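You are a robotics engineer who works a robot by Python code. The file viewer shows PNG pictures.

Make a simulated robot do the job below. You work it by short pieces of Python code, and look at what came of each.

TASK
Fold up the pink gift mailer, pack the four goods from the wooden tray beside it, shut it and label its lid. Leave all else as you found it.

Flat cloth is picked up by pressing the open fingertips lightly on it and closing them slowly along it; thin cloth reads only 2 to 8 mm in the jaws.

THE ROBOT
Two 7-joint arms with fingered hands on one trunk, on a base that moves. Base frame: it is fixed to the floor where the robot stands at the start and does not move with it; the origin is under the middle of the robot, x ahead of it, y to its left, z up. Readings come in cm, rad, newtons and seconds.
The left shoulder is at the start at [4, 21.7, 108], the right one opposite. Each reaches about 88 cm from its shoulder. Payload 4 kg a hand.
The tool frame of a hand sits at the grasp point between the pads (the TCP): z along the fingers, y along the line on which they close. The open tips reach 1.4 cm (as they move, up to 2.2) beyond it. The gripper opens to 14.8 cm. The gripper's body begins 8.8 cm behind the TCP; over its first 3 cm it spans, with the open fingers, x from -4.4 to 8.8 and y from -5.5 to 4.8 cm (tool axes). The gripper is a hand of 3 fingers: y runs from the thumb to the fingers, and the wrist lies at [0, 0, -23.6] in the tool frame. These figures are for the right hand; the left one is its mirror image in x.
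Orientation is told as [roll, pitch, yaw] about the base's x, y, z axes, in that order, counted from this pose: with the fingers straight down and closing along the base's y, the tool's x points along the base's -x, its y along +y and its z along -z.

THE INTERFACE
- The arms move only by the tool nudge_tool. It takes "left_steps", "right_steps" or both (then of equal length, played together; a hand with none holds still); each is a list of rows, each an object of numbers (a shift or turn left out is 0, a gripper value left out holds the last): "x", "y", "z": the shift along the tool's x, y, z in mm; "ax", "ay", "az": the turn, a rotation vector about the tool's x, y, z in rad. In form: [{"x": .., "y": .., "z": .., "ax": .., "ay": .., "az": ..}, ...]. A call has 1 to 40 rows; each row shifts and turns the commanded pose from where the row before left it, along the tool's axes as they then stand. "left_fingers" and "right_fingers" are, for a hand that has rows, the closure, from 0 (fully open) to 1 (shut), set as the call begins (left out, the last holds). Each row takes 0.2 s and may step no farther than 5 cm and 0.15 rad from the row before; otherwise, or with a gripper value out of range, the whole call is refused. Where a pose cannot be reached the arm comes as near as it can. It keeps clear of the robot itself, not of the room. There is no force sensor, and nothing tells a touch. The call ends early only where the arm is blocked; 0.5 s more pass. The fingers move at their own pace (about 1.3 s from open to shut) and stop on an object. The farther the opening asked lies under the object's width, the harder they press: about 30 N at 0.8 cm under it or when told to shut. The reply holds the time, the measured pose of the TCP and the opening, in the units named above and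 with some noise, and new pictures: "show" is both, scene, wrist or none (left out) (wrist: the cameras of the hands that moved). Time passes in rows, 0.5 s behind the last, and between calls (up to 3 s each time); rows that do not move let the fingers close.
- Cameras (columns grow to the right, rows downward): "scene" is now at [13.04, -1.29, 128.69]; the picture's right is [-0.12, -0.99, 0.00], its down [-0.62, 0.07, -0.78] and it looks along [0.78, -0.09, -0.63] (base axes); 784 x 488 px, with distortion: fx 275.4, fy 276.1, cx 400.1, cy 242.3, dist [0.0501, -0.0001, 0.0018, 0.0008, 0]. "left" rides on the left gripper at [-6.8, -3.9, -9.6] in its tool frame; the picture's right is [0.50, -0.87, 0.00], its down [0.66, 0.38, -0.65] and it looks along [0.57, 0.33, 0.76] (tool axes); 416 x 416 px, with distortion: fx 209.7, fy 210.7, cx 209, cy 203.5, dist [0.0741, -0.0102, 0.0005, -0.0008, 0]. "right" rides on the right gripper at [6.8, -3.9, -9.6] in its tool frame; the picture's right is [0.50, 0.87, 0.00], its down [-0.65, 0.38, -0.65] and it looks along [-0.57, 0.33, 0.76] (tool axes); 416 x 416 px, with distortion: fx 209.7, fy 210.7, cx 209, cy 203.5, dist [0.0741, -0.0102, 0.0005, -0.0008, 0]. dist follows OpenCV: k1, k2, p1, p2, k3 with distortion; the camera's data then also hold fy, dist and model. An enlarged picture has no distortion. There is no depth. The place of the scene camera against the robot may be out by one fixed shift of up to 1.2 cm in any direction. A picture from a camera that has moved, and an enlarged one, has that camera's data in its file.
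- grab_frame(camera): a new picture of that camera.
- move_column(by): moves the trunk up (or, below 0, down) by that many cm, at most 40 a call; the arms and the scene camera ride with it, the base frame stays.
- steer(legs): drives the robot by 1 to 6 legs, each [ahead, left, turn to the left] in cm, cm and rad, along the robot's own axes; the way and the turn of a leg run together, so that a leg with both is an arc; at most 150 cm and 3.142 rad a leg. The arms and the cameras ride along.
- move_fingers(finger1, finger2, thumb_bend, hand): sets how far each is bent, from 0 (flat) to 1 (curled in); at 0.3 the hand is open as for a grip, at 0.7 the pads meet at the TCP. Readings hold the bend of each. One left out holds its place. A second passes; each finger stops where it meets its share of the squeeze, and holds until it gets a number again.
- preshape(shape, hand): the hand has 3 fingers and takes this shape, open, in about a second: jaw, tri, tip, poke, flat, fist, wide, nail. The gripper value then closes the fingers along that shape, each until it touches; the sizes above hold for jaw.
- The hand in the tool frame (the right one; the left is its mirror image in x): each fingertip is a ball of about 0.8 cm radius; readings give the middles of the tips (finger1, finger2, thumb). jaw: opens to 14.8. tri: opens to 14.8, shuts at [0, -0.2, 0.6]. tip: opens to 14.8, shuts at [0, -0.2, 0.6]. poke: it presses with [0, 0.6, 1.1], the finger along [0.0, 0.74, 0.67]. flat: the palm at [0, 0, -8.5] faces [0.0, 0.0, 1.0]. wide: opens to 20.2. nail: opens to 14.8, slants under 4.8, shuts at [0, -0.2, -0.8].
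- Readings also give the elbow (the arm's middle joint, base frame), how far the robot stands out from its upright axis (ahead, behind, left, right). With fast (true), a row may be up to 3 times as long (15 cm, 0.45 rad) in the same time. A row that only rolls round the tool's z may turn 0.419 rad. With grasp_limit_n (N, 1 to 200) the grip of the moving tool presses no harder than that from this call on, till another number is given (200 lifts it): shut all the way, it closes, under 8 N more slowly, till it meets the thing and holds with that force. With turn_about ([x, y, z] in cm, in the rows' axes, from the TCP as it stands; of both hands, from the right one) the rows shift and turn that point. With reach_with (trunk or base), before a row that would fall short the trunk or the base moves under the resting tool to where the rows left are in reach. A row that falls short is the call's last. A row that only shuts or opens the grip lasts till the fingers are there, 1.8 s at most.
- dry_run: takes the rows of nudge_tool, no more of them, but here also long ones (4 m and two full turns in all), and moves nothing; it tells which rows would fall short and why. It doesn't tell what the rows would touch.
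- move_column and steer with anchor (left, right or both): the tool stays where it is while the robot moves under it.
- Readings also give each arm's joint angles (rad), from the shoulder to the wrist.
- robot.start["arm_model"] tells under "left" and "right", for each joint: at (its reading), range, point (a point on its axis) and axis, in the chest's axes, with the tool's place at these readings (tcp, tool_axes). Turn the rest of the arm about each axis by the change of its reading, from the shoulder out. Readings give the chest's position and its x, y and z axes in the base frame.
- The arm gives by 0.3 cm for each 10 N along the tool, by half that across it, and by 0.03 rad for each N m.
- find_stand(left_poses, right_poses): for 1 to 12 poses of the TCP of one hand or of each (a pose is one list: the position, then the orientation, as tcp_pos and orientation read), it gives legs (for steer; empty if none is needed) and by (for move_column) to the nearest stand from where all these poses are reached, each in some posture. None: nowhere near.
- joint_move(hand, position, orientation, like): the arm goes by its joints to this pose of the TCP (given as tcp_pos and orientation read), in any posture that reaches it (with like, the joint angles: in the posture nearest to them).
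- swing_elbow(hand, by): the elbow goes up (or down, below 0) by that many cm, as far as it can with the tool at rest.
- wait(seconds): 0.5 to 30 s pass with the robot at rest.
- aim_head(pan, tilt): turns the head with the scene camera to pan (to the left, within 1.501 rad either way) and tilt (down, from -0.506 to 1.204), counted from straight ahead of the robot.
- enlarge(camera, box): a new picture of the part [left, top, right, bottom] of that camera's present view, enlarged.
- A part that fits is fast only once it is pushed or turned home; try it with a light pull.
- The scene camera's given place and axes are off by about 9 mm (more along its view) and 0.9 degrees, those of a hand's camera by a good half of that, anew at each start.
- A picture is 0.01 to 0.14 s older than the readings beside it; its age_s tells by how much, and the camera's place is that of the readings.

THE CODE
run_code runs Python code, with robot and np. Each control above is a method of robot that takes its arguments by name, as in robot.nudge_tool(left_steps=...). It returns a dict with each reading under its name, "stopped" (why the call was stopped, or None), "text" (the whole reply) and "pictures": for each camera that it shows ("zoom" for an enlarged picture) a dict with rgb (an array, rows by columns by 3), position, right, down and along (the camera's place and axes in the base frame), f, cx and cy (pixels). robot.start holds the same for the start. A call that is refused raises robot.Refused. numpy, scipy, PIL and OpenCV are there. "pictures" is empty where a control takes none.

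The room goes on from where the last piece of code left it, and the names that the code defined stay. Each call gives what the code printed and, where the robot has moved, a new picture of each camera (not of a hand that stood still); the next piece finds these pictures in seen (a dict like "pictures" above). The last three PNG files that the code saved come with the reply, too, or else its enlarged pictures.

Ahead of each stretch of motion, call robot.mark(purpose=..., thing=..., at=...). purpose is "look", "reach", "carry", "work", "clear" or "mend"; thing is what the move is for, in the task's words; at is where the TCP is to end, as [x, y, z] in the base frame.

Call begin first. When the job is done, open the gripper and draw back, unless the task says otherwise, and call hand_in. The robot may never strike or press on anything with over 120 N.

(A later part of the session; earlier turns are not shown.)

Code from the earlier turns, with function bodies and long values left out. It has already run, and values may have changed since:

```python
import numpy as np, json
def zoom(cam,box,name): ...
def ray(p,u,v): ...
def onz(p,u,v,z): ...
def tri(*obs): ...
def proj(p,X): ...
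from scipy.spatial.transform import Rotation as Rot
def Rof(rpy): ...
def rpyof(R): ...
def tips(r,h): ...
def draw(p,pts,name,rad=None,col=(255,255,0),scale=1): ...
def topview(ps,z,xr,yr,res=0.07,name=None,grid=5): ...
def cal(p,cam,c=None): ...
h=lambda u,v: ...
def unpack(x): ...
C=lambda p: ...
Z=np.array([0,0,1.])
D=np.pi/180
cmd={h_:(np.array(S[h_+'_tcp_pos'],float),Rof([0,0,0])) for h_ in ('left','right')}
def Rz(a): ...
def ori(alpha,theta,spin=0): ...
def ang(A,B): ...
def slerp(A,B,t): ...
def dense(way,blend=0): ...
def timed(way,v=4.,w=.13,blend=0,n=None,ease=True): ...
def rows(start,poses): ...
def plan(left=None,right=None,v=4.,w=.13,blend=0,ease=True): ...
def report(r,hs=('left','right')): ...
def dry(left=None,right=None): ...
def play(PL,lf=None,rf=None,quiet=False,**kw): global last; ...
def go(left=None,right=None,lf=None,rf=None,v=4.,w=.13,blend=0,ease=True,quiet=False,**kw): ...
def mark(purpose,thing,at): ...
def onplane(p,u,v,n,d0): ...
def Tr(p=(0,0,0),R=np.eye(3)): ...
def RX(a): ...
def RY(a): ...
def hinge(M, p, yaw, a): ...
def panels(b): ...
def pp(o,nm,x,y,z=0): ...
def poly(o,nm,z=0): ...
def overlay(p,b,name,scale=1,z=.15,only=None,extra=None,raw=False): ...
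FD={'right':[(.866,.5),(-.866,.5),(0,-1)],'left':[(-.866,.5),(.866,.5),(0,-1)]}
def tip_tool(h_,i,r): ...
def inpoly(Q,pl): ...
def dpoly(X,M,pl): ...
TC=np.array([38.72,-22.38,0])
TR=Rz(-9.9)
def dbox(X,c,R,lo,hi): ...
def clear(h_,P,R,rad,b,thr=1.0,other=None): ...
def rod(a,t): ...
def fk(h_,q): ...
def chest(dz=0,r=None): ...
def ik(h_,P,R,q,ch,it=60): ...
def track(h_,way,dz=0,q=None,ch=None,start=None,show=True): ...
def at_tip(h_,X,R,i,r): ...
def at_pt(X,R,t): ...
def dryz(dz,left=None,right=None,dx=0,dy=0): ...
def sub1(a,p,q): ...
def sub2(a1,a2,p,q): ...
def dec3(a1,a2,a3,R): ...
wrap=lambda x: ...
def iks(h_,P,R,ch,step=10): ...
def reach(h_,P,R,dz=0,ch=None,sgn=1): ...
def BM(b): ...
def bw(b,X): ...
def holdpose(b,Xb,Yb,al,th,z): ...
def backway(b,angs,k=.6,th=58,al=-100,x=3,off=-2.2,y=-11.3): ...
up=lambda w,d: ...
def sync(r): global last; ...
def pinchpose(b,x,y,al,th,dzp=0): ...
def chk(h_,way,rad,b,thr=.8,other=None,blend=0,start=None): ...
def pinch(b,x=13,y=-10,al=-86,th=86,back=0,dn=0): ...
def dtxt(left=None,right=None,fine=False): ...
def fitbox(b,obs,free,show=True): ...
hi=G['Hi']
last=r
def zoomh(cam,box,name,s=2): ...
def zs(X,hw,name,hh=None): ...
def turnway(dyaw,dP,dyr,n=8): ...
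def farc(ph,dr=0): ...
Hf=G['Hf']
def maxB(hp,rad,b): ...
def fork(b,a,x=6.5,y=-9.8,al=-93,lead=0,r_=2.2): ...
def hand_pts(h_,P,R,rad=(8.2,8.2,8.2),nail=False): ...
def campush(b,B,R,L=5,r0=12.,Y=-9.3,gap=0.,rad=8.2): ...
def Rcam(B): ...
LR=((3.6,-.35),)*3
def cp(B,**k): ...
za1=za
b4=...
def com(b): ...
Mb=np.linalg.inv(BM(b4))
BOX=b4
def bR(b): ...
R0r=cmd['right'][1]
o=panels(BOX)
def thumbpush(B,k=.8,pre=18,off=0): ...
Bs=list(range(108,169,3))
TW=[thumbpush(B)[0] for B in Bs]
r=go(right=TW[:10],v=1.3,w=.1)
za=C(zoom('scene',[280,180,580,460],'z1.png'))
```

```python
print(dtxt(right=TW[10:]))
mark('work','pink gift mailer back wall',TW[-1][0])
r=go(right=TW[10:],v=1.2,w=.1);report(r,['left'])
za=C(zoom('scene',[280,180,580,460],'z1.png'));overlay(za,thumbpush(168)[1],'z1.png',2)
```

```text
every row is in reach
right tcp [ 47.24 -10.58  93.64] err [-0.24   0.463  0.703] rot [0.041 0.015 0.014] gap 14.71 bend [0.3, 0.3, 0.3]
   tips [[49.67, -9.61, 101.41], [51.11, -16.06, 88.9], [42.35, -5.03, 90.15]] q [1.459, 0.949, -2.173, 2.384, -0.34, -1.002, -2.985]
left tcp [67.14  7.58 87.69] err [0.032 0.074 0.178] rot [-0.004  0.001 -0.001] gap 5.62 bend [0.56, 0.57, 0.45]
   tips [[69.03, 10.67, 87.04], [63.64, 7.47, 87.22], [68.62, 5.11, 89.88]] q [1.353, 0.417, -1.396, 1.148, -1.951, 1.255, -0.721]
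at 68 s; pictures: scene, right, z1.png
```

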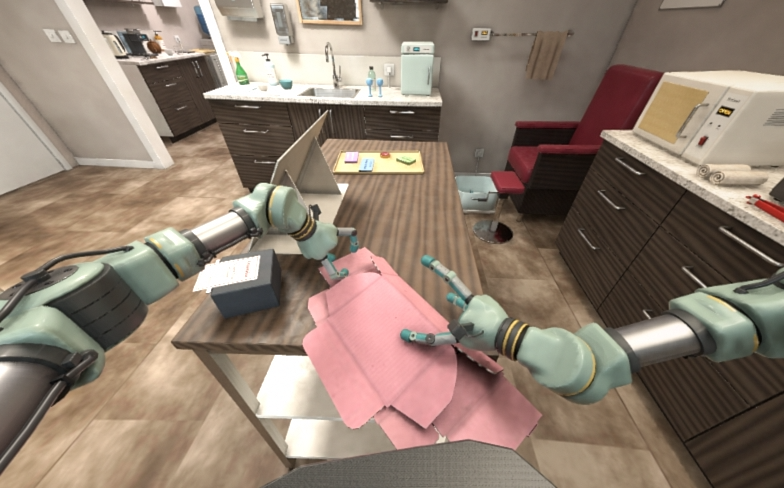

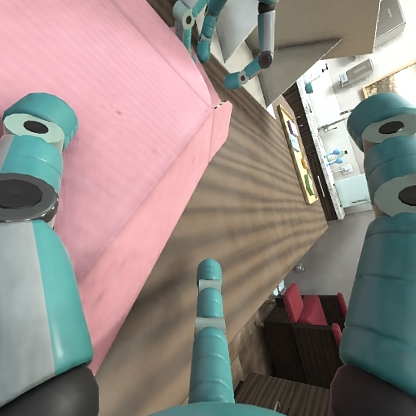

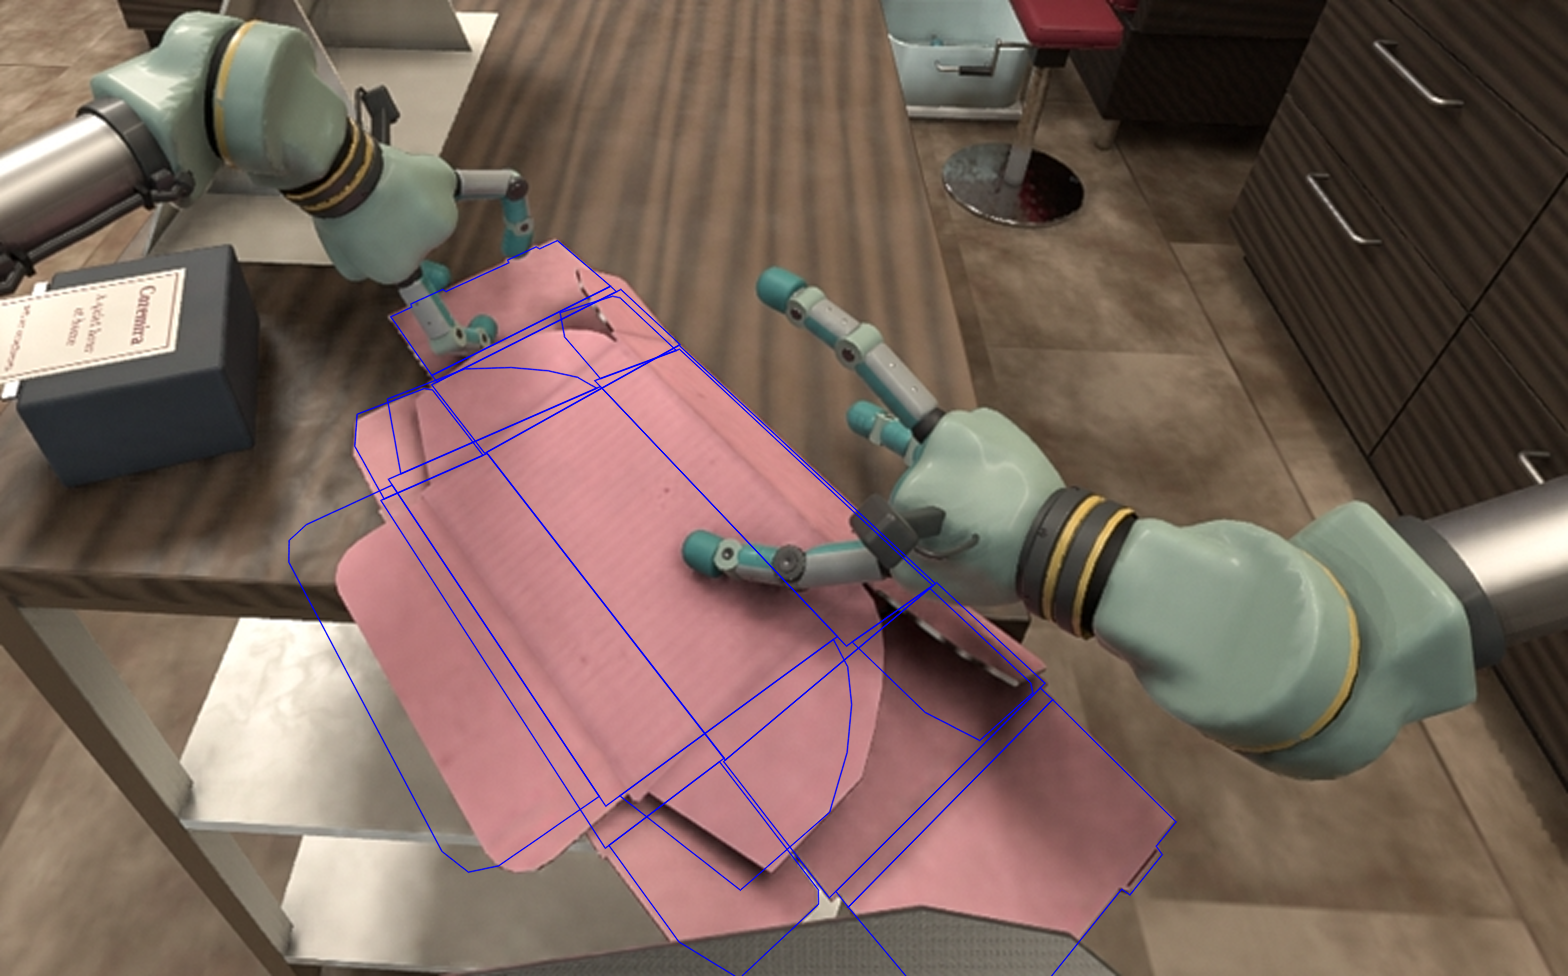

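```python
b5=fitbox(dict(BOX,B=125,L=60,T=0,pitch=0,roll=0),[(za,'iL',hi,7.03,h(389,316)),(za,'iL',hi,-7.03,h(558,240)),(za,'eFL',7.15,5.3,h(356,413)),(za,'iR',hi,7.03,h(1176,822)),
(za,'dR',5.9,11.9,h(772,872)),(za,'lid',14.55,-10.8,h(634,803)),(za,'lid',14.55,10.8,h(421,497)),(za,'dL',5.9,-11.9,h(416,398)),(za,'eBL',7.15,-5.3,h(576,268)),(za,'B',7.2,11.45,h(613,340)),(za,'B',7.2,-11.45,h(864,583)),(za,'eBR',7.15,5.3,h(1015,686)),(za,'tuck',6.5,8.4,h(338,590)),(za,'tuck',6.5,-8.4,h(487,858))],['x','y','yaw','B','L','T','pitch','roll','z'])
overlay(za,b5,'z1.png',2);overlay(cal(seen['right'],'right'),b5,'z2.png',2,only=['B','lid','eBL','dL'])
```

```text
{'x': 47.01, 'y': -5.2, 'yaw': -59.55, 'B': 139.09, 'L': 57.36, 'T': -9.08, 'pitch': -0.78, 'roll': -1.5, 'z': 87.16} res [ 0.1  0.5 -0.6 -0.3 -1.4  0.2  4.1 -1.6 -2.4 -1.   1.9 -1.9  2.  -3.7  1.1  1.7 -3.8  5.1 -2.5 -4.7  3.8  2.1 -5.   4.9  0.7 -1.1  0.6  0.1]
at 68 s; pictures: z1.png, z2.png
```

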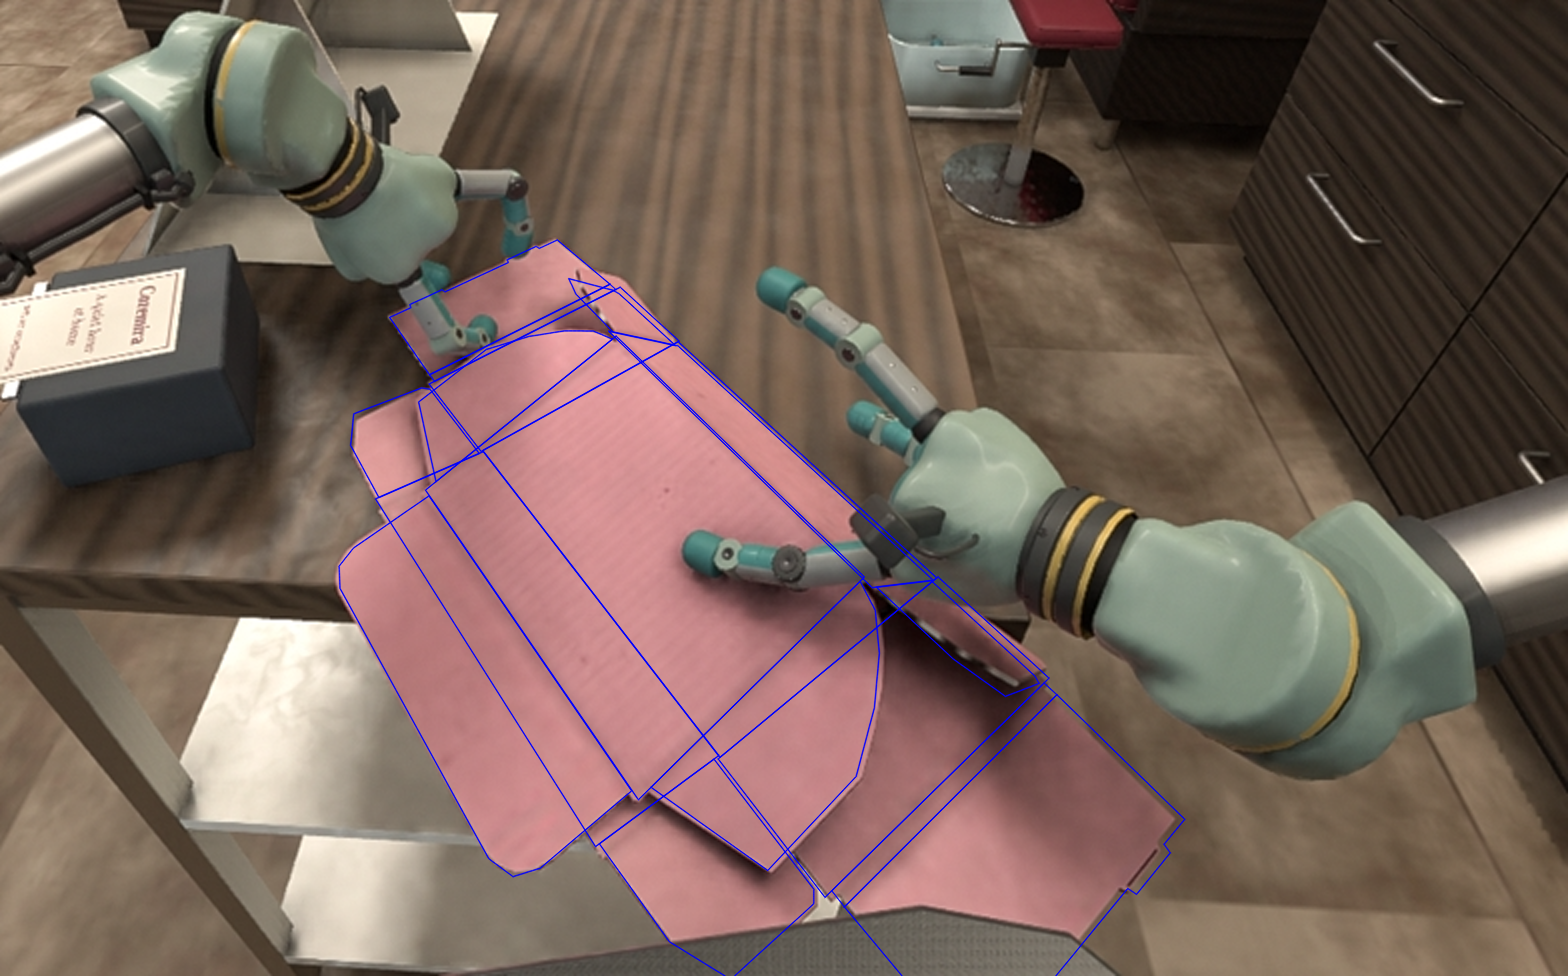

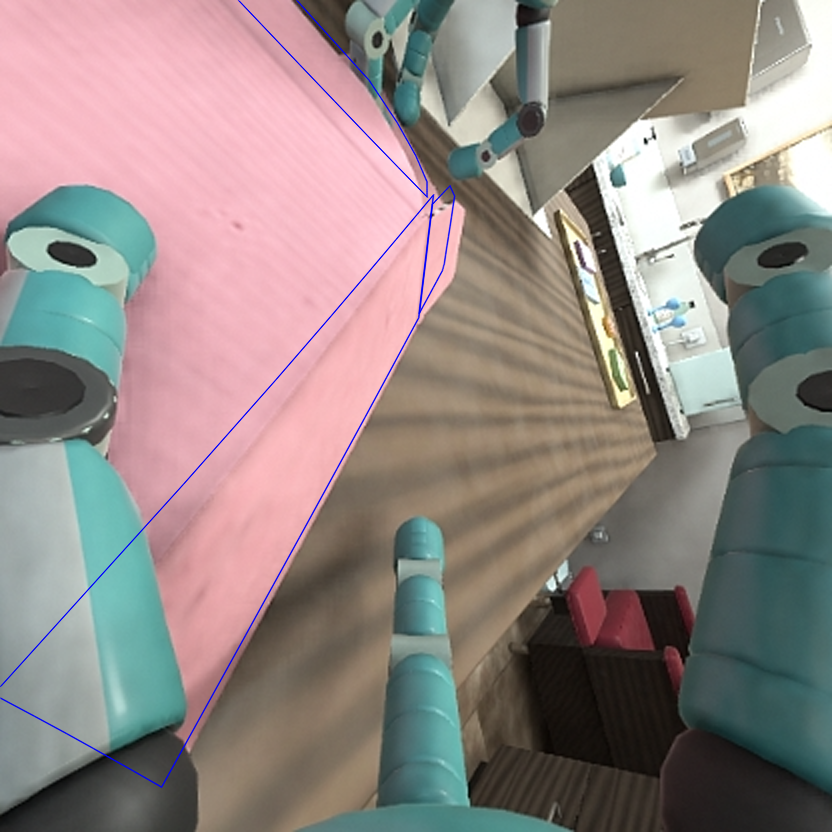

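```python
def about(w,b,a):
    Hh=bw(b,[7.6,0,86.3]);Q=bR(b)@RY(a)@bR(b).T;return Hh+Q@(w[0]-Hh),Q@w[1]
w0=thumbpush(111)[0]
back=TW[::-1][1:-1:2]+[about(w0,BOX,a) for a in (0,10,20,30,40,48)]
back=[(p+[0,0,0],R) for p,R in back]
print(dtxt(right=back),chk('right',back,(8.2,)*3,None,3))
mark('clear','pink gift mailer back wall',back[-1][0])
if dtxt(right=back).startswith('every') and not chk('right',back,(8.2,)*3,None,.8):
    r=go(right=back,v=2.2,w=.12);report(r,['left'])
    za=C(zoom('scene',[280,150,600,460],'z1.png'));overlay(za,dict(BOX,B=60,L=15),'z1.png',2)
```

```text
every row is in reach {'table': ('f1m', 0.53, 28, [51.2, -24.6, 93.9])}
at 68 s; pictures: scene
```

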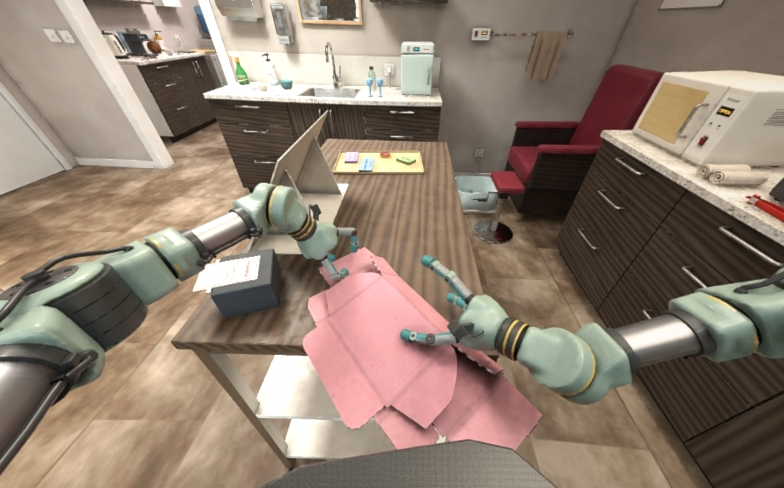

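```python
back=TW[::-1][1:-3:2]+[up(about(w0,BOX,a),u) for a,u in ((0,0),(10,.5),(20,1),(30,1.5),(40,2),(48,2.5))]
print(dtxt(right=back),chk('right',back,(8.2,)*3,None,3))
r=go(right=back,v=2.2,w=.12);report(r,['left'])
za=C(zoom('scene',[280,150,600,460],'z1.png'));overlay(za,dict(BOX,B=55,L=15),'z1.png',2,extra=tips(last,'right'))
```

```text
every row is in reach {'table': ('f1t', 1.51, 1, [47.5, -11.0, 93.6])}
right tcp [ 51.3  -24.48  96.49] err [0.065 0.106 0.077] rot [ 0.006 -0.001  0.005] gap 14.61 bend [0.3, 0.3, 0.31]
   tips [[57.54, -29.69, 95.41], [48.9, -19.76, 90.2], [48.71, -22.74, 104.14]] q [0.939, 1.25, -1.592, 1.904, -1.834, -0.768, -0.161]
left tcp [67.06  7.42 87.84] err [-0.048 -0.086  0.328] rot [-0.004  0.004 -0.006] gap 5.64 bend [0.57, 0.57, 0.45]
   tips [[68.96, 10.5, 87.18], [63.54, 7.35, 87.25], [68.54, 4.94, 90.02]] q [1.354, 0.419, -1.396, 1.148, -1.948, 1.26, -0.726]
at 72 s; pictures: scene, right, z1.png
```

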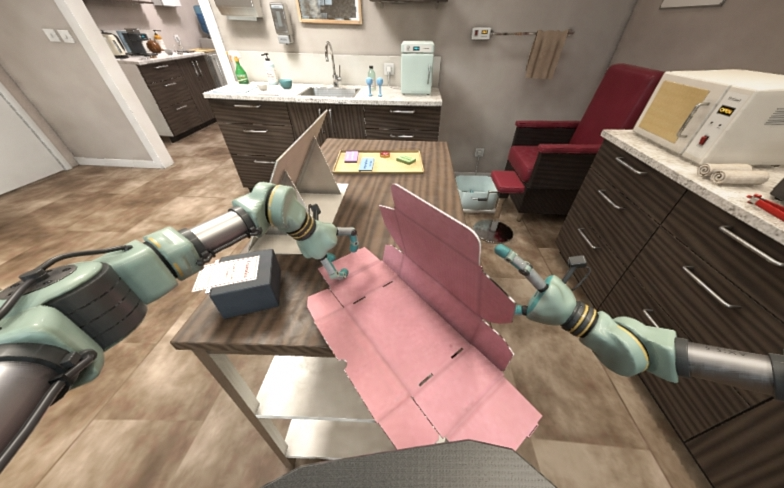

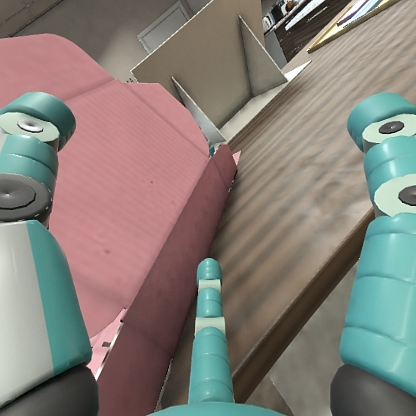

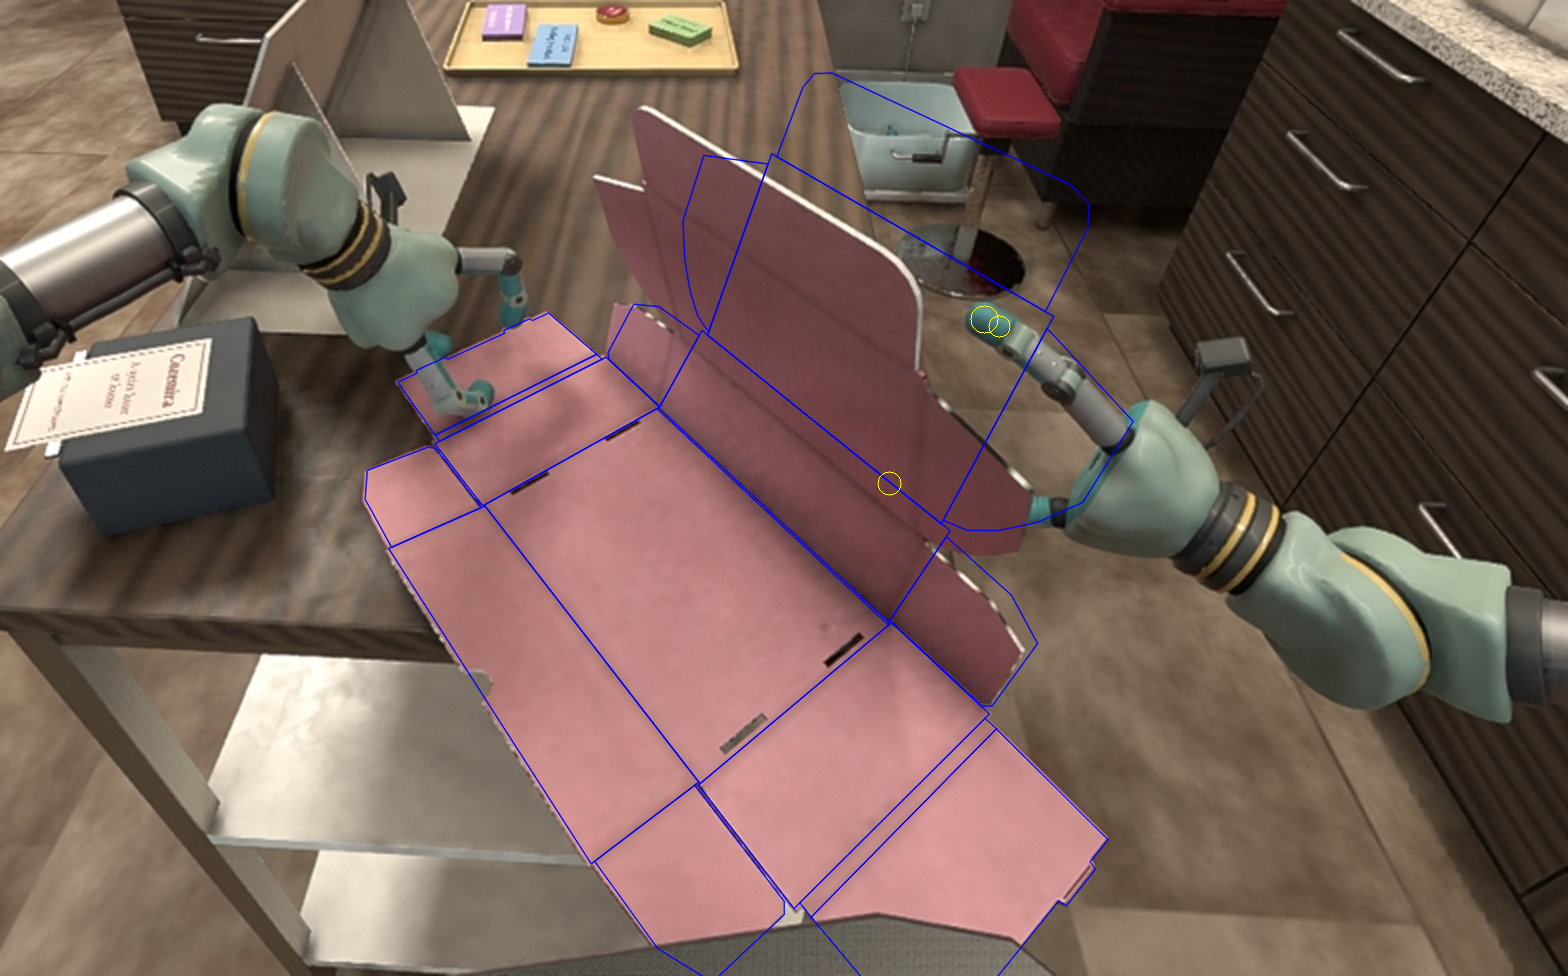

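```python
b6=fitbox(dict(BOX,B=72,L=25),[(za,'iL',hi,7.03,h(398,381)),(za,'iL',hi,-7.03,h(548,313)),(za,'eFL',7.15,5.3,h(367,470)),(za,'iR',hi,7.03,h(1107,839)),(za,'base',-7.78,-11.57,h(697,785)),
(za,'dR',5.9,11.9,h(1031,493)),(za,'lid',14.55,-10.8,h(923,375)),(za,'dL',5.9,-11.9,h(594,179)),(za,'eBL',7.15,-5.3,h(613,304)),(za,'B',7.2,-11.45,h(926,543)),(za,'eBR',7.15,5.3,h(1022,653)),(za,'eBR',4.7,6.5,h(991,609))],['x','y','yaw','B','L','F'])
overlay(za,b6,'z1.png',2);overlay(cal(seen['right'],'right'),b6,'z2.png',2,only=['B','lid','eBL','dL'],z=-.15)
```

```text
{'x': 47.36, 'y': -5.43, 'yaw': -59.0, 'B': 78.02, 'L': 25.08, 'F': 8.23} res [-0.3  0.2 -0.  -0.4 -0.1  0.   0.2 -0.8  0.3 -0.1 -0.2 -0.4  1.7  3.3  1.2 -0.6 -0.1  0.6 -0.8 -1.  -1.2  0.8 -0.9 -0.9]
at 72 s; pictures: z1.png, z2.png
```

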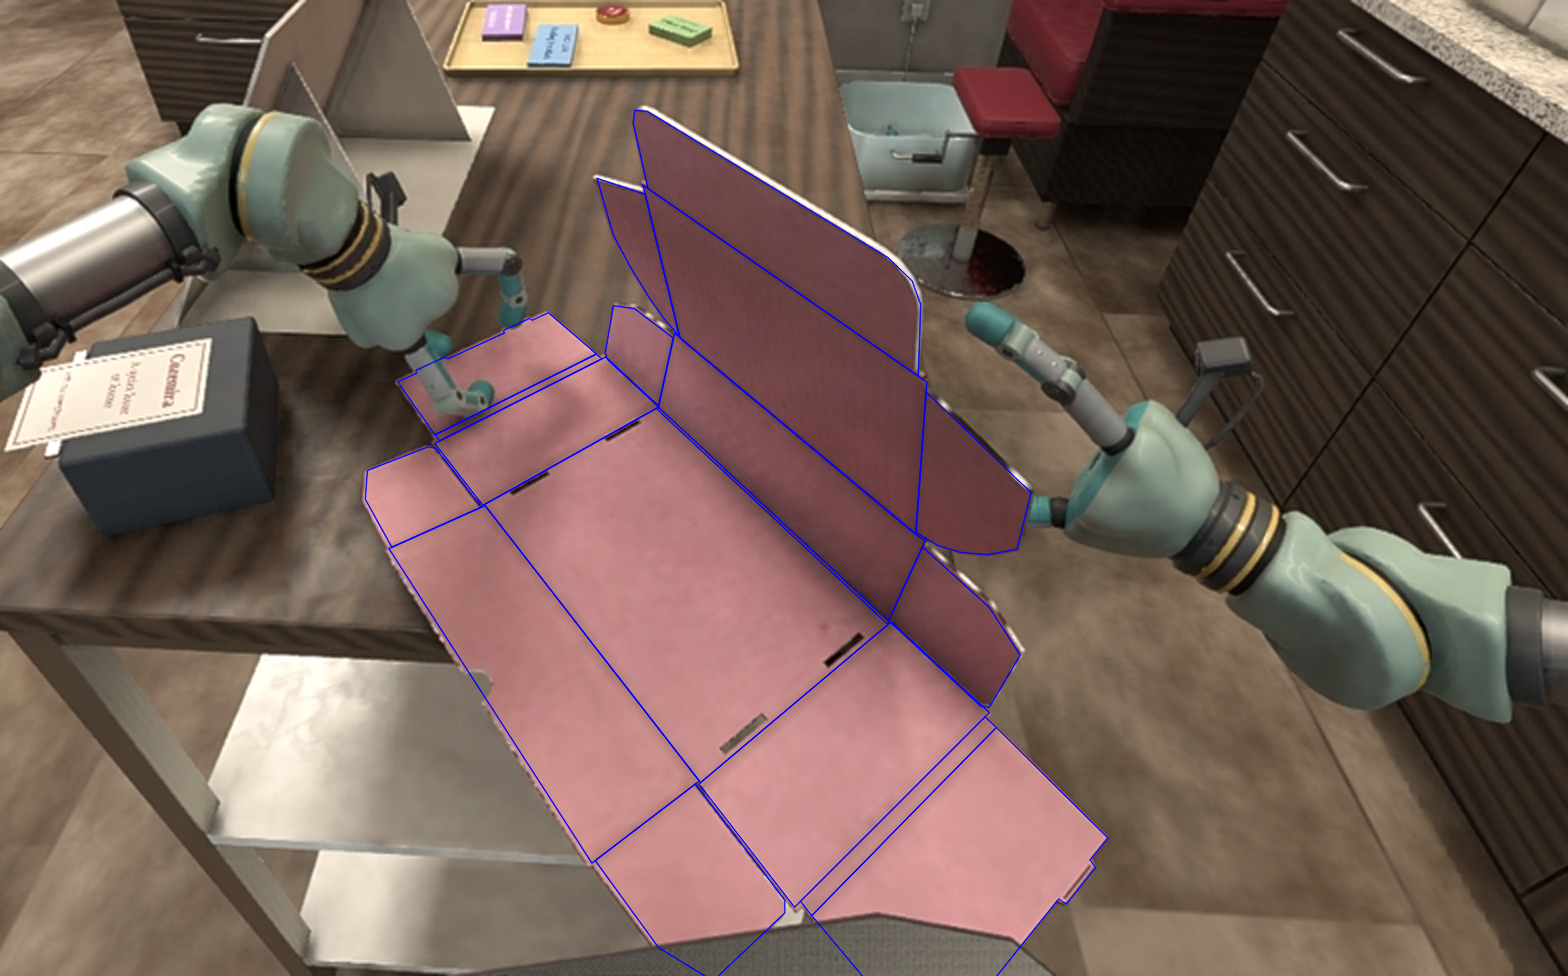

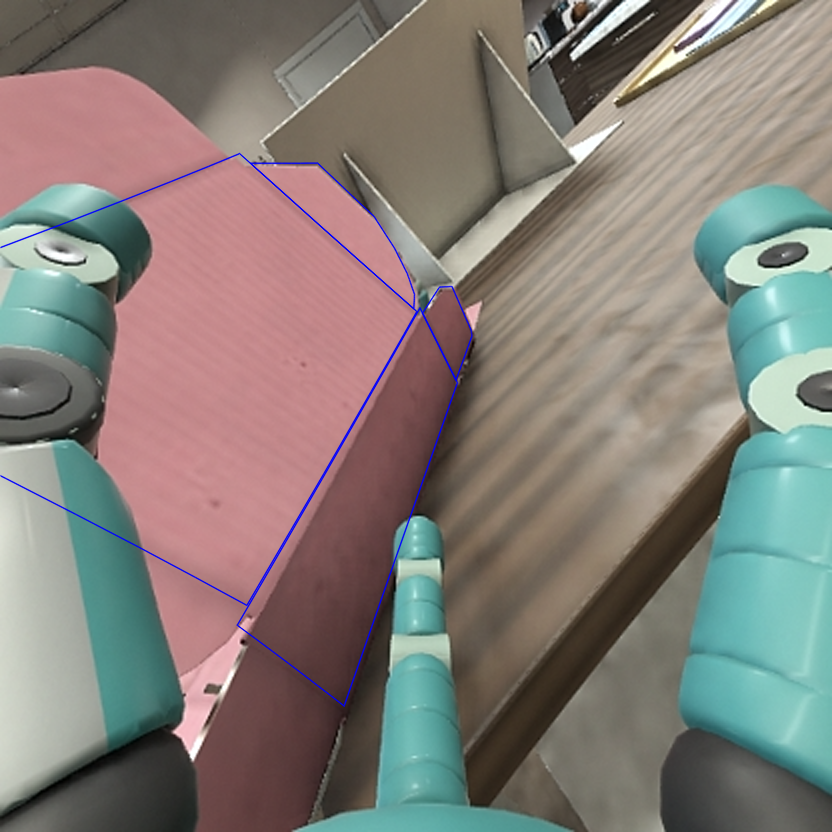

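```python
BOX=b6
def simpush(b,p,path,rho=12,c=(.6,0)):
    x=np.array([b['x'],b['y']]);th=b['yaw']*D;out=[];worst=0
    R2=lambda t:np.array([[np.cos(t),-np.sin(t)],[np.sin(t),np.cos(t)]])
    pts=np.concatenate([np.linspace(path[i],path[i+1],40,endpoint=False) for i in range(len(path)-1)]+[[path[-1]]])
    q=np.array(p)-c
    for a,b_ in zip(pts[:-1],pts[1:]):
        v=R2(-th)@(b_-a);k=np.array([-q[1],q[0]]);Fv=np.linalg.solve(np.eye(2)+np.outer(k,k)/rho**2,v)
        worst=max(worst,abs(Fv[1]/Fv[0]));th+=k@Fv/rho**2;x=b_-R2(th)@p
    return x,th/D,worst
p=np.array([7.4,-9.5]);s0=bw(BOX,[*p,0])[:2]
for end in ([62,-21],[62,-19],[60,-20],[63,-22],[61,-17]):
    for rho in (10,14):
        x,th,w=simpush(BOX,p,[s0,(s0+end)/2+[-.5,-1.5],np.array(end,float)],rho);print(end,rho,x,round(th),round(w,2),(np.r_[x,0]-TC)@TR)
print(s0)
for al,th,sp in ((170,35,0),(170,30,180),(160,35,120),(160,35,-120),(150,30,180)):
  for b in (BOX,dict(BOX,x=58,y=-11,yaw=-22)):
    R=ori(b['yaw']+al,th,sp);tt=[np.array([FD['left'][i][0]*1.5,FD['left'][i][1]*1.5,-.8]) for i in range(3)]
    i=int(np.argmax([(R@t)@bR(b)[:,0] for t in tt]));w=at_pt(bw(b,[6.9,-9,88.6]),R,tt[i])
    print(al,th,sp,i,clear('left',*w,((1.5,-.8),)*3,b,1.2),reach('left',*w)[:50])
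```

```text
[62, -21] 10 [ 55.641 -10.774] -6 0.79 [14.674 14.343  0.   ]
[62, -21] 14 [58.292 -9.543] -20 0.77 [17.074 16.011  0.   ]
[62, -19] 10 [55.582 -8.811] -6 1.26 [14.278 16.267  0.   ]
[62, -19] 14 [58.347 -7.525] -20 1.08 [16.781 18.008  0.   ]
[60, -20] 10 [54.492 -9.291] -11 0.83 [13.287 15.605  0.   ]
[60, -20] 14 [57.085 -8.316] -24 0.98 [15.674 17.012  0.   ]
[63, -22] 10 [ 56.28  -12.008] -4 0.7 [15.515 13.237  0.   ]
[63, -22] 14 [ 58.909 -10.674] -18 0.7 [17.876 15.003  0.   ]
[61, -17] 10 [54.994 -6.563] -8 1.95 [13.312 18.38   0.   ]
[61, -17] 14 [57.815 -5.387] -23 1.64 [15.889 20.023  0.   ]
[ 43.032 -16.67 ]
170 35 0 2 {'base': ('f0t', 0.06), 'B': ('f2m', -0.37), 'oR': ('f1m', 0.31), 'lid': ('f2p', -0.59), 'dR': ('f2p', 0.52), 'table': ('f0t', 0.41)} d=43 sw [0, 140] best 110 mg 0.50 q [1.64, 0.11, -
170 35 0 2 {'base': ('f0t', 0.06), 'B': ('f2m', -0.37), 'oR': ('f1m', 0.31), 'lid': ('f2p', -0.59), 'dR': ('f2p', 0.52), 'table': ('f0t', 0.41)} d=58 sw [20, 140] best 80 mg 0.20 q [1.33, -0.2, -
170 30 180 1 {'base': ('f2m', 0.1), 'B': ('f1m', -0.14), 'eBR': ('f0t', 0.65), 'oR': ('f2t', 1.04), 'lid': ('f1p', 0.43), 'table': ('f2m', 0.45)} d=44 sw [0, 150] best 110 mg 0.45 q [1.67, 0.04, -
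170 30 180 1 {'base': ('f2m', 0.1), 'B': ('f1m', -0.14), 'eBR': ('f0t', 0.65), 'oR': ('f2t', 1.04), 'lid': ('f1p', 0.43), 'table': ('f2m', 0.45)} d=60 sw [60, 130] best 80 mg 0.11 q [1.37, -0.29, 
160 35 120 0 {'base': ('f2t', 0.06), 'B': ('f0m', -0.33), 'eBR': ('f0m', 1.16), 'oR': ('f2m', 0.57), 'lid': ('f0p', -0.53), 'dR': ('f0p', 0.31), 'table': ('f2t', 0.41)} d=45 sw [0, 140] best 90 mg 0.60 q [1.4, 0.2, -1.6
160 35 120 0 {'base': ('f2t', 0.06), 'B': ('f0m', -0.33), 'eBR': ('f0m', 1.16), 'oR': ('f2m', 0.57), 'lid': ('f0p', -0.53), 'dR': ('f0p', 0.31), 'table': ('f2t', 0.41)} d=58 sw [60, 150] best 80 mg 0.24 q [1.34, -0.16, 
160 35 -120 1 {'base': ('f2t', 0.06), 'B': ('f1m', -0.33), 'eBR': ('f1m', 1.16), 'oR': ('f0m', 0.57), 'lid': ('f1p', -0.53), 'dR': ('f1p', 0.31), 'table': ('f2t', 0.41)} d=45 sw [0, 130] best 90 mg 0.60 q [1.4, 0.2, -1.6
160 35 -120 1 {'base': ('f2t', 0.06), 'B': ('f1m', -0.33), 'eBR': ('f1m', 1.16), 'oR': ('f0m', 0.57), 'lid': ('f1p', -0.53), 'dR': ('f1p', 0.31), 'table': ('f2t', 0.41)} d=58 sw [60, 150] best 80 mg 0.24 q [1.34, -0.16, 
150 30 180 1 {'base': ('f2m', 0.1), 'B': ('f1p', -0.99), 'lid': ('f1p', -0.58), 'table': ('f2m', 0.45)} d=46 sw [0, 150] best 60 mg 0.38 q [1.09, 0.1, -1.
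150 30 180 1 {'base': ('f2m', 0.1), 'B': ('f1p', -0.99), 'lid': ('f1p', -0.58), 'table': ('f2m', 0.45)} d=60 sw [50, 60] best 50 mg 0.11 q [1.17, -0.27, -
at 72 s; pictures: none, as the robot has not moved
```

```python
def wallpinch(b,y=-10.8,hgt=5.4,off=0,al=-90,th=76):
    o=panels(b);R=bR(b)@ori(al,th,0)
    R=R@Rz(-b['B'])
    return at_pt(pp(o,'B',hgt,y,off),R,[0,-.32,.5])
wp=wallpinch(BOX);print(wp[1][:,1]@bR(BOX))
Mb=np.linalg.inv(BM(BOX));print((Mb@np.r_[cmd['right'][0],1])[:3])
w1=(bw(BOX,[14.5,-20,95]),slerp(cmd['right'][1],wp[1],.6))
rw=[w1,wallpinch(BOX,y=-21.5,hgt=6.3,off=-.5),wallpinch(BOX,y=-17,hgt=5.8,off=-.5),wallpinch(BOX,off=-.3)]
print(chk('right',rw[:1],(6,)*3,BOX,1.5),chk('right',rw[1:],(2.8,)*3,BOX,1.5,start=w1,blend=1))
piv=tips(last,'left')[1]
def swing(w,a): Q=Rz(a);return piv+Q@(w[0]-piv),Q@w[1]
SW=[swing(wp,a) for a in range(4,41,4)]
def swb(b,a):
    x=piv+Rz(a)@(np.array([b['x'],b['y'],piv[2]])-piv);return dict(b,x=x[0],y=x[1],yaw=b['yaw']+a)
bE=swb(BOX,40);print(bE['x'],bE['y'],(np.array([bE['x'],bE['y'],0])-TC)@TR,clear('right',*SW[-1],(1.3,)*3,bE,2),clear('left',*cmd['left'],LR,bE,3))
print(dtxt(right=rw+SW),reach('right',*rw[1],sgn=-1),reach('right',*SW[-1],sgn=-1))
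```

```text
[ 0.978 -0.05  -0.201]
[18.411 -6.546 96.413]
{} {'eBR': ('f2t', 1.02, 10, [36.8, -23.0, 92.0]), 'B': ('f1t', 1.06, 17, [42.5, -19.2, 91.6]), 'dR': ('cam', 1.25, 17, [42.5, -19.2, 91.6]), 'lid': ('f0t', 1.16, 17, [42.5, -19.2, 91.6]), 'table': ('f1p', 0.81, 17, [42.5, -19.2, 91.6])}
59.36535841289614 -12.84185456076232 [18.698 12.946  0.   ] {'B': ('f1t', 0.02), 'eBR': ('f1t', 0.11), 'lid': ('f0d', 0.21), 'dR': ('f0d', 0.43)} {'oL': ('f1t', 0.96), 'sL': ('f1t', 0.27), 'iL': ('f0t', -0.33), 'table': ('f0t', 0.02)}
right hand would fall short: row 2, 3 (row 2: joint 4 at its end (1 is at the shoulder); short by 1.3 cm and 0.087 rad; another posture of the arm reaches the last pose; with reach_with the robot looks for a place from which the r d=26 none d=62 sw [-60, 140] best 0 mg 0.72 q [0.88, 0.37, 0.29, 0.77, 2.09, -2.14, 1.04]
at 72 s; pictures: scene
```

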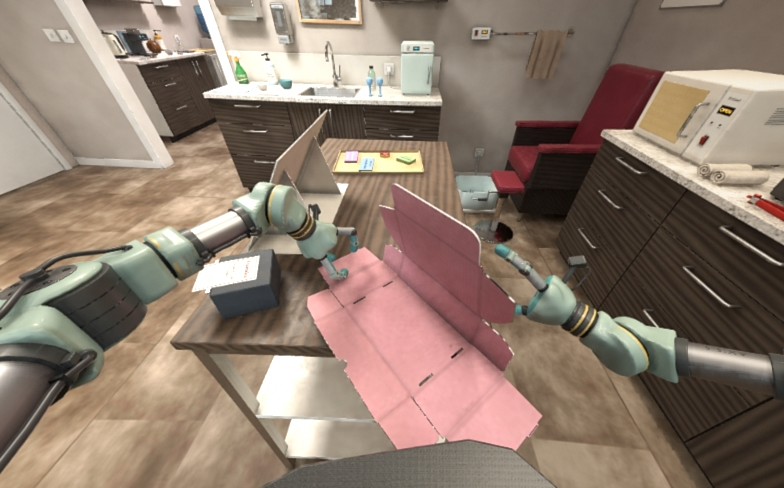

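```python
wp=wallpinch(BOX,hgt=5.6,al=-88,th=80)
w1=(bw(BOX,[15,-19.5,95]),slerp(cmd['right'][1],wp[1],.45))
rw=[w1,wallpinch(BOX,y=-20.8,hgt=6.3,off=-.8,al=-72,th=83),wallpinch(BOX,y=-16,hgt=6,off=-.6,al=-78,th=82),wallpinch(BOX,hgt=5.7,off=-.3,al=-88,th=80)]
print(chk('right',rw[:1],(6,)*3,BOX,1.5),chk('right',rw[1:],(2.8,)*3,BOX,1.5,start=w1,blend=1))
SW=[swing(wp,a) for a in range(4,41,4)]
t=dtxt(right=rw+SW);print(t)
# left: lift the outer tip, keep a light touch with the inner one
Pl,Rl=cmd['left'];tl=tips(last,'left');ax=np.cross(tl[0]-tl[1],Z);ax/=np.linalg.norm(ax)
Q=Rot.from_rotvec(ax*7*D).as_matrix();c0=Pl+Rl@np.array(last['left_fingertips'][1])
lp=(c0+Q@(Pl-c0)+[0,0,.17],Q@Rl)
if t.startswith('every'):
    mark('mend','pink gift mailer',wp[0])
    r=go(left=[lp],right=rw,rf=.73,v=3,blend=1)
```

```text
{} {'eBR': ('f2t', 0.88, 13, [37.8, -22.7, 92.1]), 'B': ('f1t', 1.08, 19, [42.5, -19.3, 91.8]), 'dR': ('f0t', 1.33, 19, [42.5, -19.3, 91.8]), 'table': ('f1p', 0.69, 19, [42.5, -19.3, 91.8]), 'lid': ('f0t', 1.25, 19, [42.5, -19.3, 91.8])}
every row is in reach
left tcp [66.91  7.44 88.19] err [-0.114 -0.017  0.137] rot [ 0.004  0.005 -0.001] gap 5.59 bend [0.57, 0.57, 0.46]
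   tips [[68.75, 10.62, 87.9], [63.47, 7.41, 87.23], [68.17, 4.82, 90.34]] q [1.374, 0.45, -1.436, 1.293, -2.091, 1.213, -0.572]
right tcp [ 42.43 -19.09  91.71] err [-0.098  0.223 -0.125] rot [ 0.007 -0.001  0.006] gap 4.17 bend [0.59, 0.59, 0.59]
   tips [[44.23, -20.14, 93.56], [42.99, -19.78, 89.05], [41.47, -16.41, 92.19]] q [0.878, 1.286, -1.712, 2.435, -0.691, -0.831, -2.393]
at 75 s; pictures: scene, right, left
```

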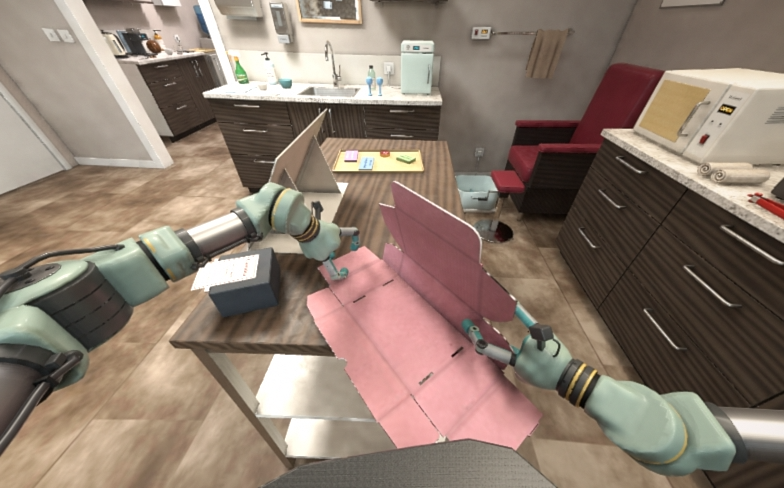

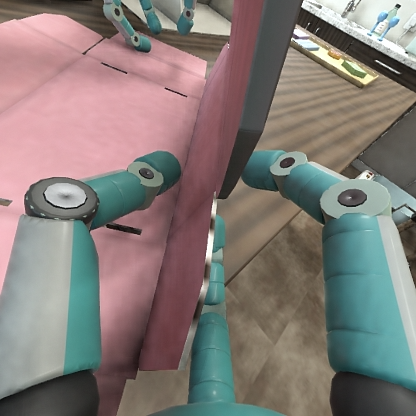

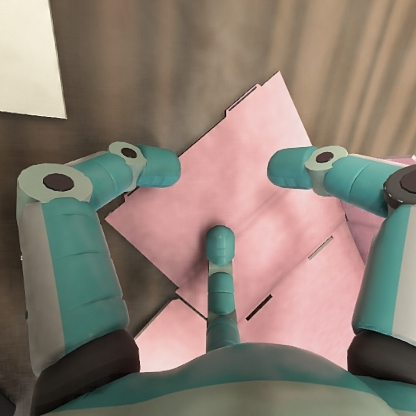

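```python
r=go(right=[wp],rf=1.0,v=.12)
mark('mend','pink gift mailer',SW[-1][0])
r=go(right=SW,v=1.8,w=.07);report(r,['left'])
za=C(zoom('scene',[250,130,590,400],'z1.png'));overlay(za,bE,'z1.png',2)
```

```text
right tcp [ 42.49 -19.03  91.71] err [ 0.123  0.014 -0.09 ] rot [ 0.008 -0.002  0.004] gap 0.41 bend [0.71, 0.71, 0.69]
   tips [[43.15, -19.12, 91.91], [42.85, -19.05, 91.02], [42.52, -18.06, 91.72]] q [0.876, 1.279, -1.714, 2.438, -0.682, -0.841, -2.4]
right tcp [ 64.32 -26.34  91.77] err [ 0.035  0.14  -0.03 ] rot [ 0.008 -0.001  0.001] gap 0.4 bend [0.71, 0.71, 0.69]
   tips [[65.09, -26.01, 92.05], [64.61, -26.12, 91.08], [63.72, -25.57, 91.78]] q [1.344, 0.714, -1.997, 0.681, -2.375, -1.557, 0.199]
left tcp [67.05  7.4  88.24] err [ 0.026 -0.057  0.187] rot [0.004 0.005 0.001] gap 5.62 bend [0.57, 0.57, 0.46]
   tips [[68.88, 10.58, 87.95], [63.56, 7.28, 87.16], [68.31, 4.78, 90.39]] q [1.368, 0.454, -1.438, 1.302, -2.096, 1.21, -0.564]
at 82 s; pictures: scene, right, z1.png
```

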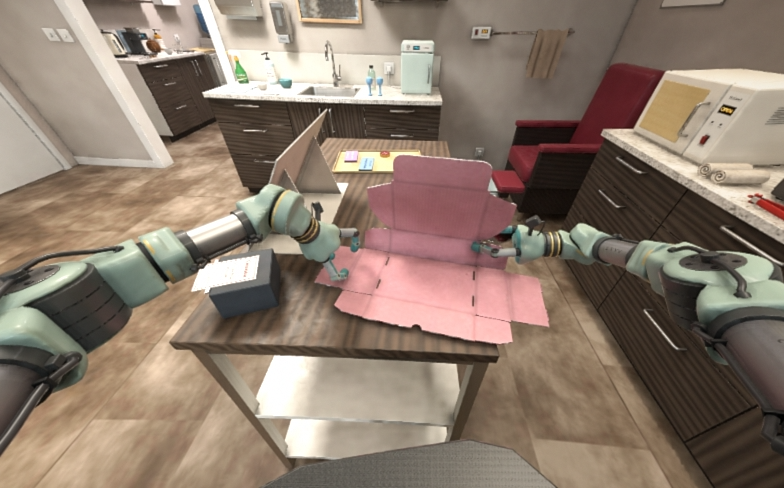

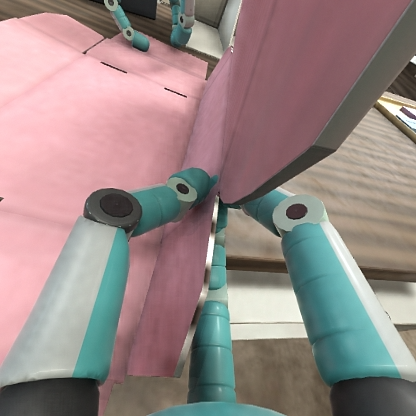

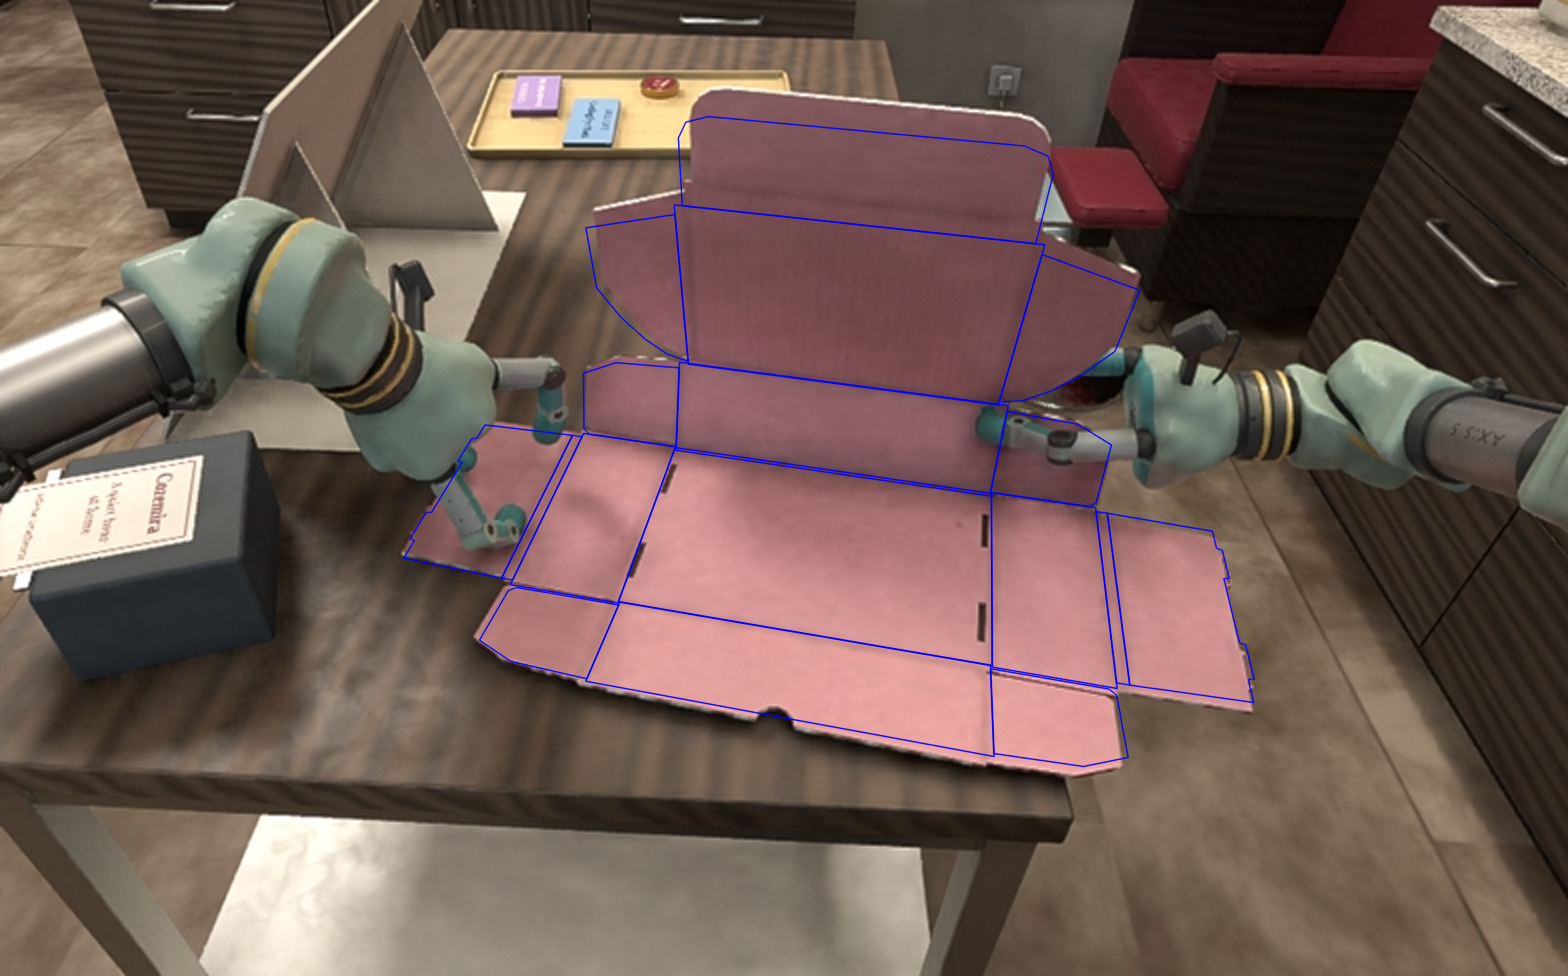

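```python
BOX=fitbox(bE,[(za,'iL',hi,7.03,h(402,555)),(za,'iL',hi,-7.03,h(485,424)),(za,'eFL',7.15,5.3,h(476,637)),(za,'iR',hi,7.03,h(1213,534)),(za,'iR',hi,-7.03,h(1253,710)),(za,'base',-7.78,-11.57,h(992,670)),(za,'F',Hf,11.45,h(990,763)),
(za,'dR',5.9,11.9,h(1140,274)),(za,'dL',5.9,-11.9,h(594,212)),(za,'eBL',7.15,-5.3,h(585,367)),(za,'eBL',4.7,-6.5,h(616,357)),(za,'B',7.2,-11.45,h(1008,404))],['x','y','yaw','B','L','F'])
best=[]
for rad in ((2.6,-.75),(3.6,-.35)):
  for al in (90,105,120,135,150):
    for th in (15,25,35,45):
      for sp in (0,):
        for X in (2,3,4,5):
            R=ori(BOX['yaw']+al,th,sp);w=at_pt(bw(BOX,[X,4.5,87.29]),R,[0,rad[0]/2,rad[1]])
            m={}
            for F_ in (100,120,136):
                for k,v in clear('left',*w,(rad,)*3,dict(BOX,F=F_),5).items():
                    if k not in('base','table','oL'): m[k]=min(m.get(k,9),v[1])
            best.append((min(m.values()),rad,al,th,X,{k:v for k,v in m.items() if v<1.5}))
best.sort(key=lambda x:-x[0])
for b_ in best[:12]: print(b_)
```

```text
{'x': 59.26, 'y': -12.76, 'yaw': -19.68, 'B': 73.57, 'L': 23.13, 'F': 7.18} res [ 0.4  0.2  0.4 -0.5  0.3  1.   0.3  0.7 -0.3 -1.  -1.2  0.4 -0.5 -0.9 -1.1  0.4  0.5 -0.1  0.5  1.5  1.2  1.1  0.2  0.1]
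(-0.13, (2.6, -0.75), 150, 45, 5, {'F': -0.13, 'B': 0.31, 'lid': 0.93})
(-0.27, (3.6, -0.35), 150, 45, 5, {'F': -0.25, 'B': -0.27, 'lid': 0.26, 'dL': 1.49})
(-0.46, (2.6, -0.75), 150, 35, 5, {'F': 0.44, 'B': -0.46, 'lid': -0.19, 'dL': -0.28})
(-0.56, (2.6, -0.75), 135, 45, 5, {'F': -0.11, 'B': 0.14, 'eBL': 1.14, 'lid': -0.02, 'dL': -0.56})
(-0.56, (2.6, -0.75), 150, 35, 4, {'F': -0.56, 'B': 0.5, 'lid': 0.8, 'dL': 0.71})
(-0.57, (2.6, -0.75), 135, 25, 5, {'F': 0.38, 'B': -0.5, 'eBL': 1.1, 'lid': -0.57, 'dL': 0.5})
(-0.61, (2.6, -0.75), 135, 15, 4, {'F': -0.44, 'B': -0.13, 'lid': -0.61, 'tuck': 0.82})
(-0.67, (2.6, -0.75), 120, 35, 5, {'F': 0.24, 'B': -0.67, 'eBL': -0.15, 'lid': -0.58, 'dL': 0.35})
(-0.68, (2.6, -0.75), 120, 25, 4, {'F': -0.68, 'B': 0.32, 'eBL': 0.8, 'lid': -0.61})
(-0.69, (3.6, -0.35), 135, 45, 5, {'F': -0.42, 'B': -0.29, 'eBL': 1.06, 'lid': -0.15, 'dL': -0.69})
(-0.71, (2.6, -0.75), 135, 25, 2, {'F': -0.69, 'lid': -0.71, 'dL': -0.16})
(-0.72, (2.6, -0.75), 120, 35, 2, {'F': -0.69, 'lid': -0.72, 'dL': -0.33})
at 82 s; pictures: none, as the robot has not moved
```

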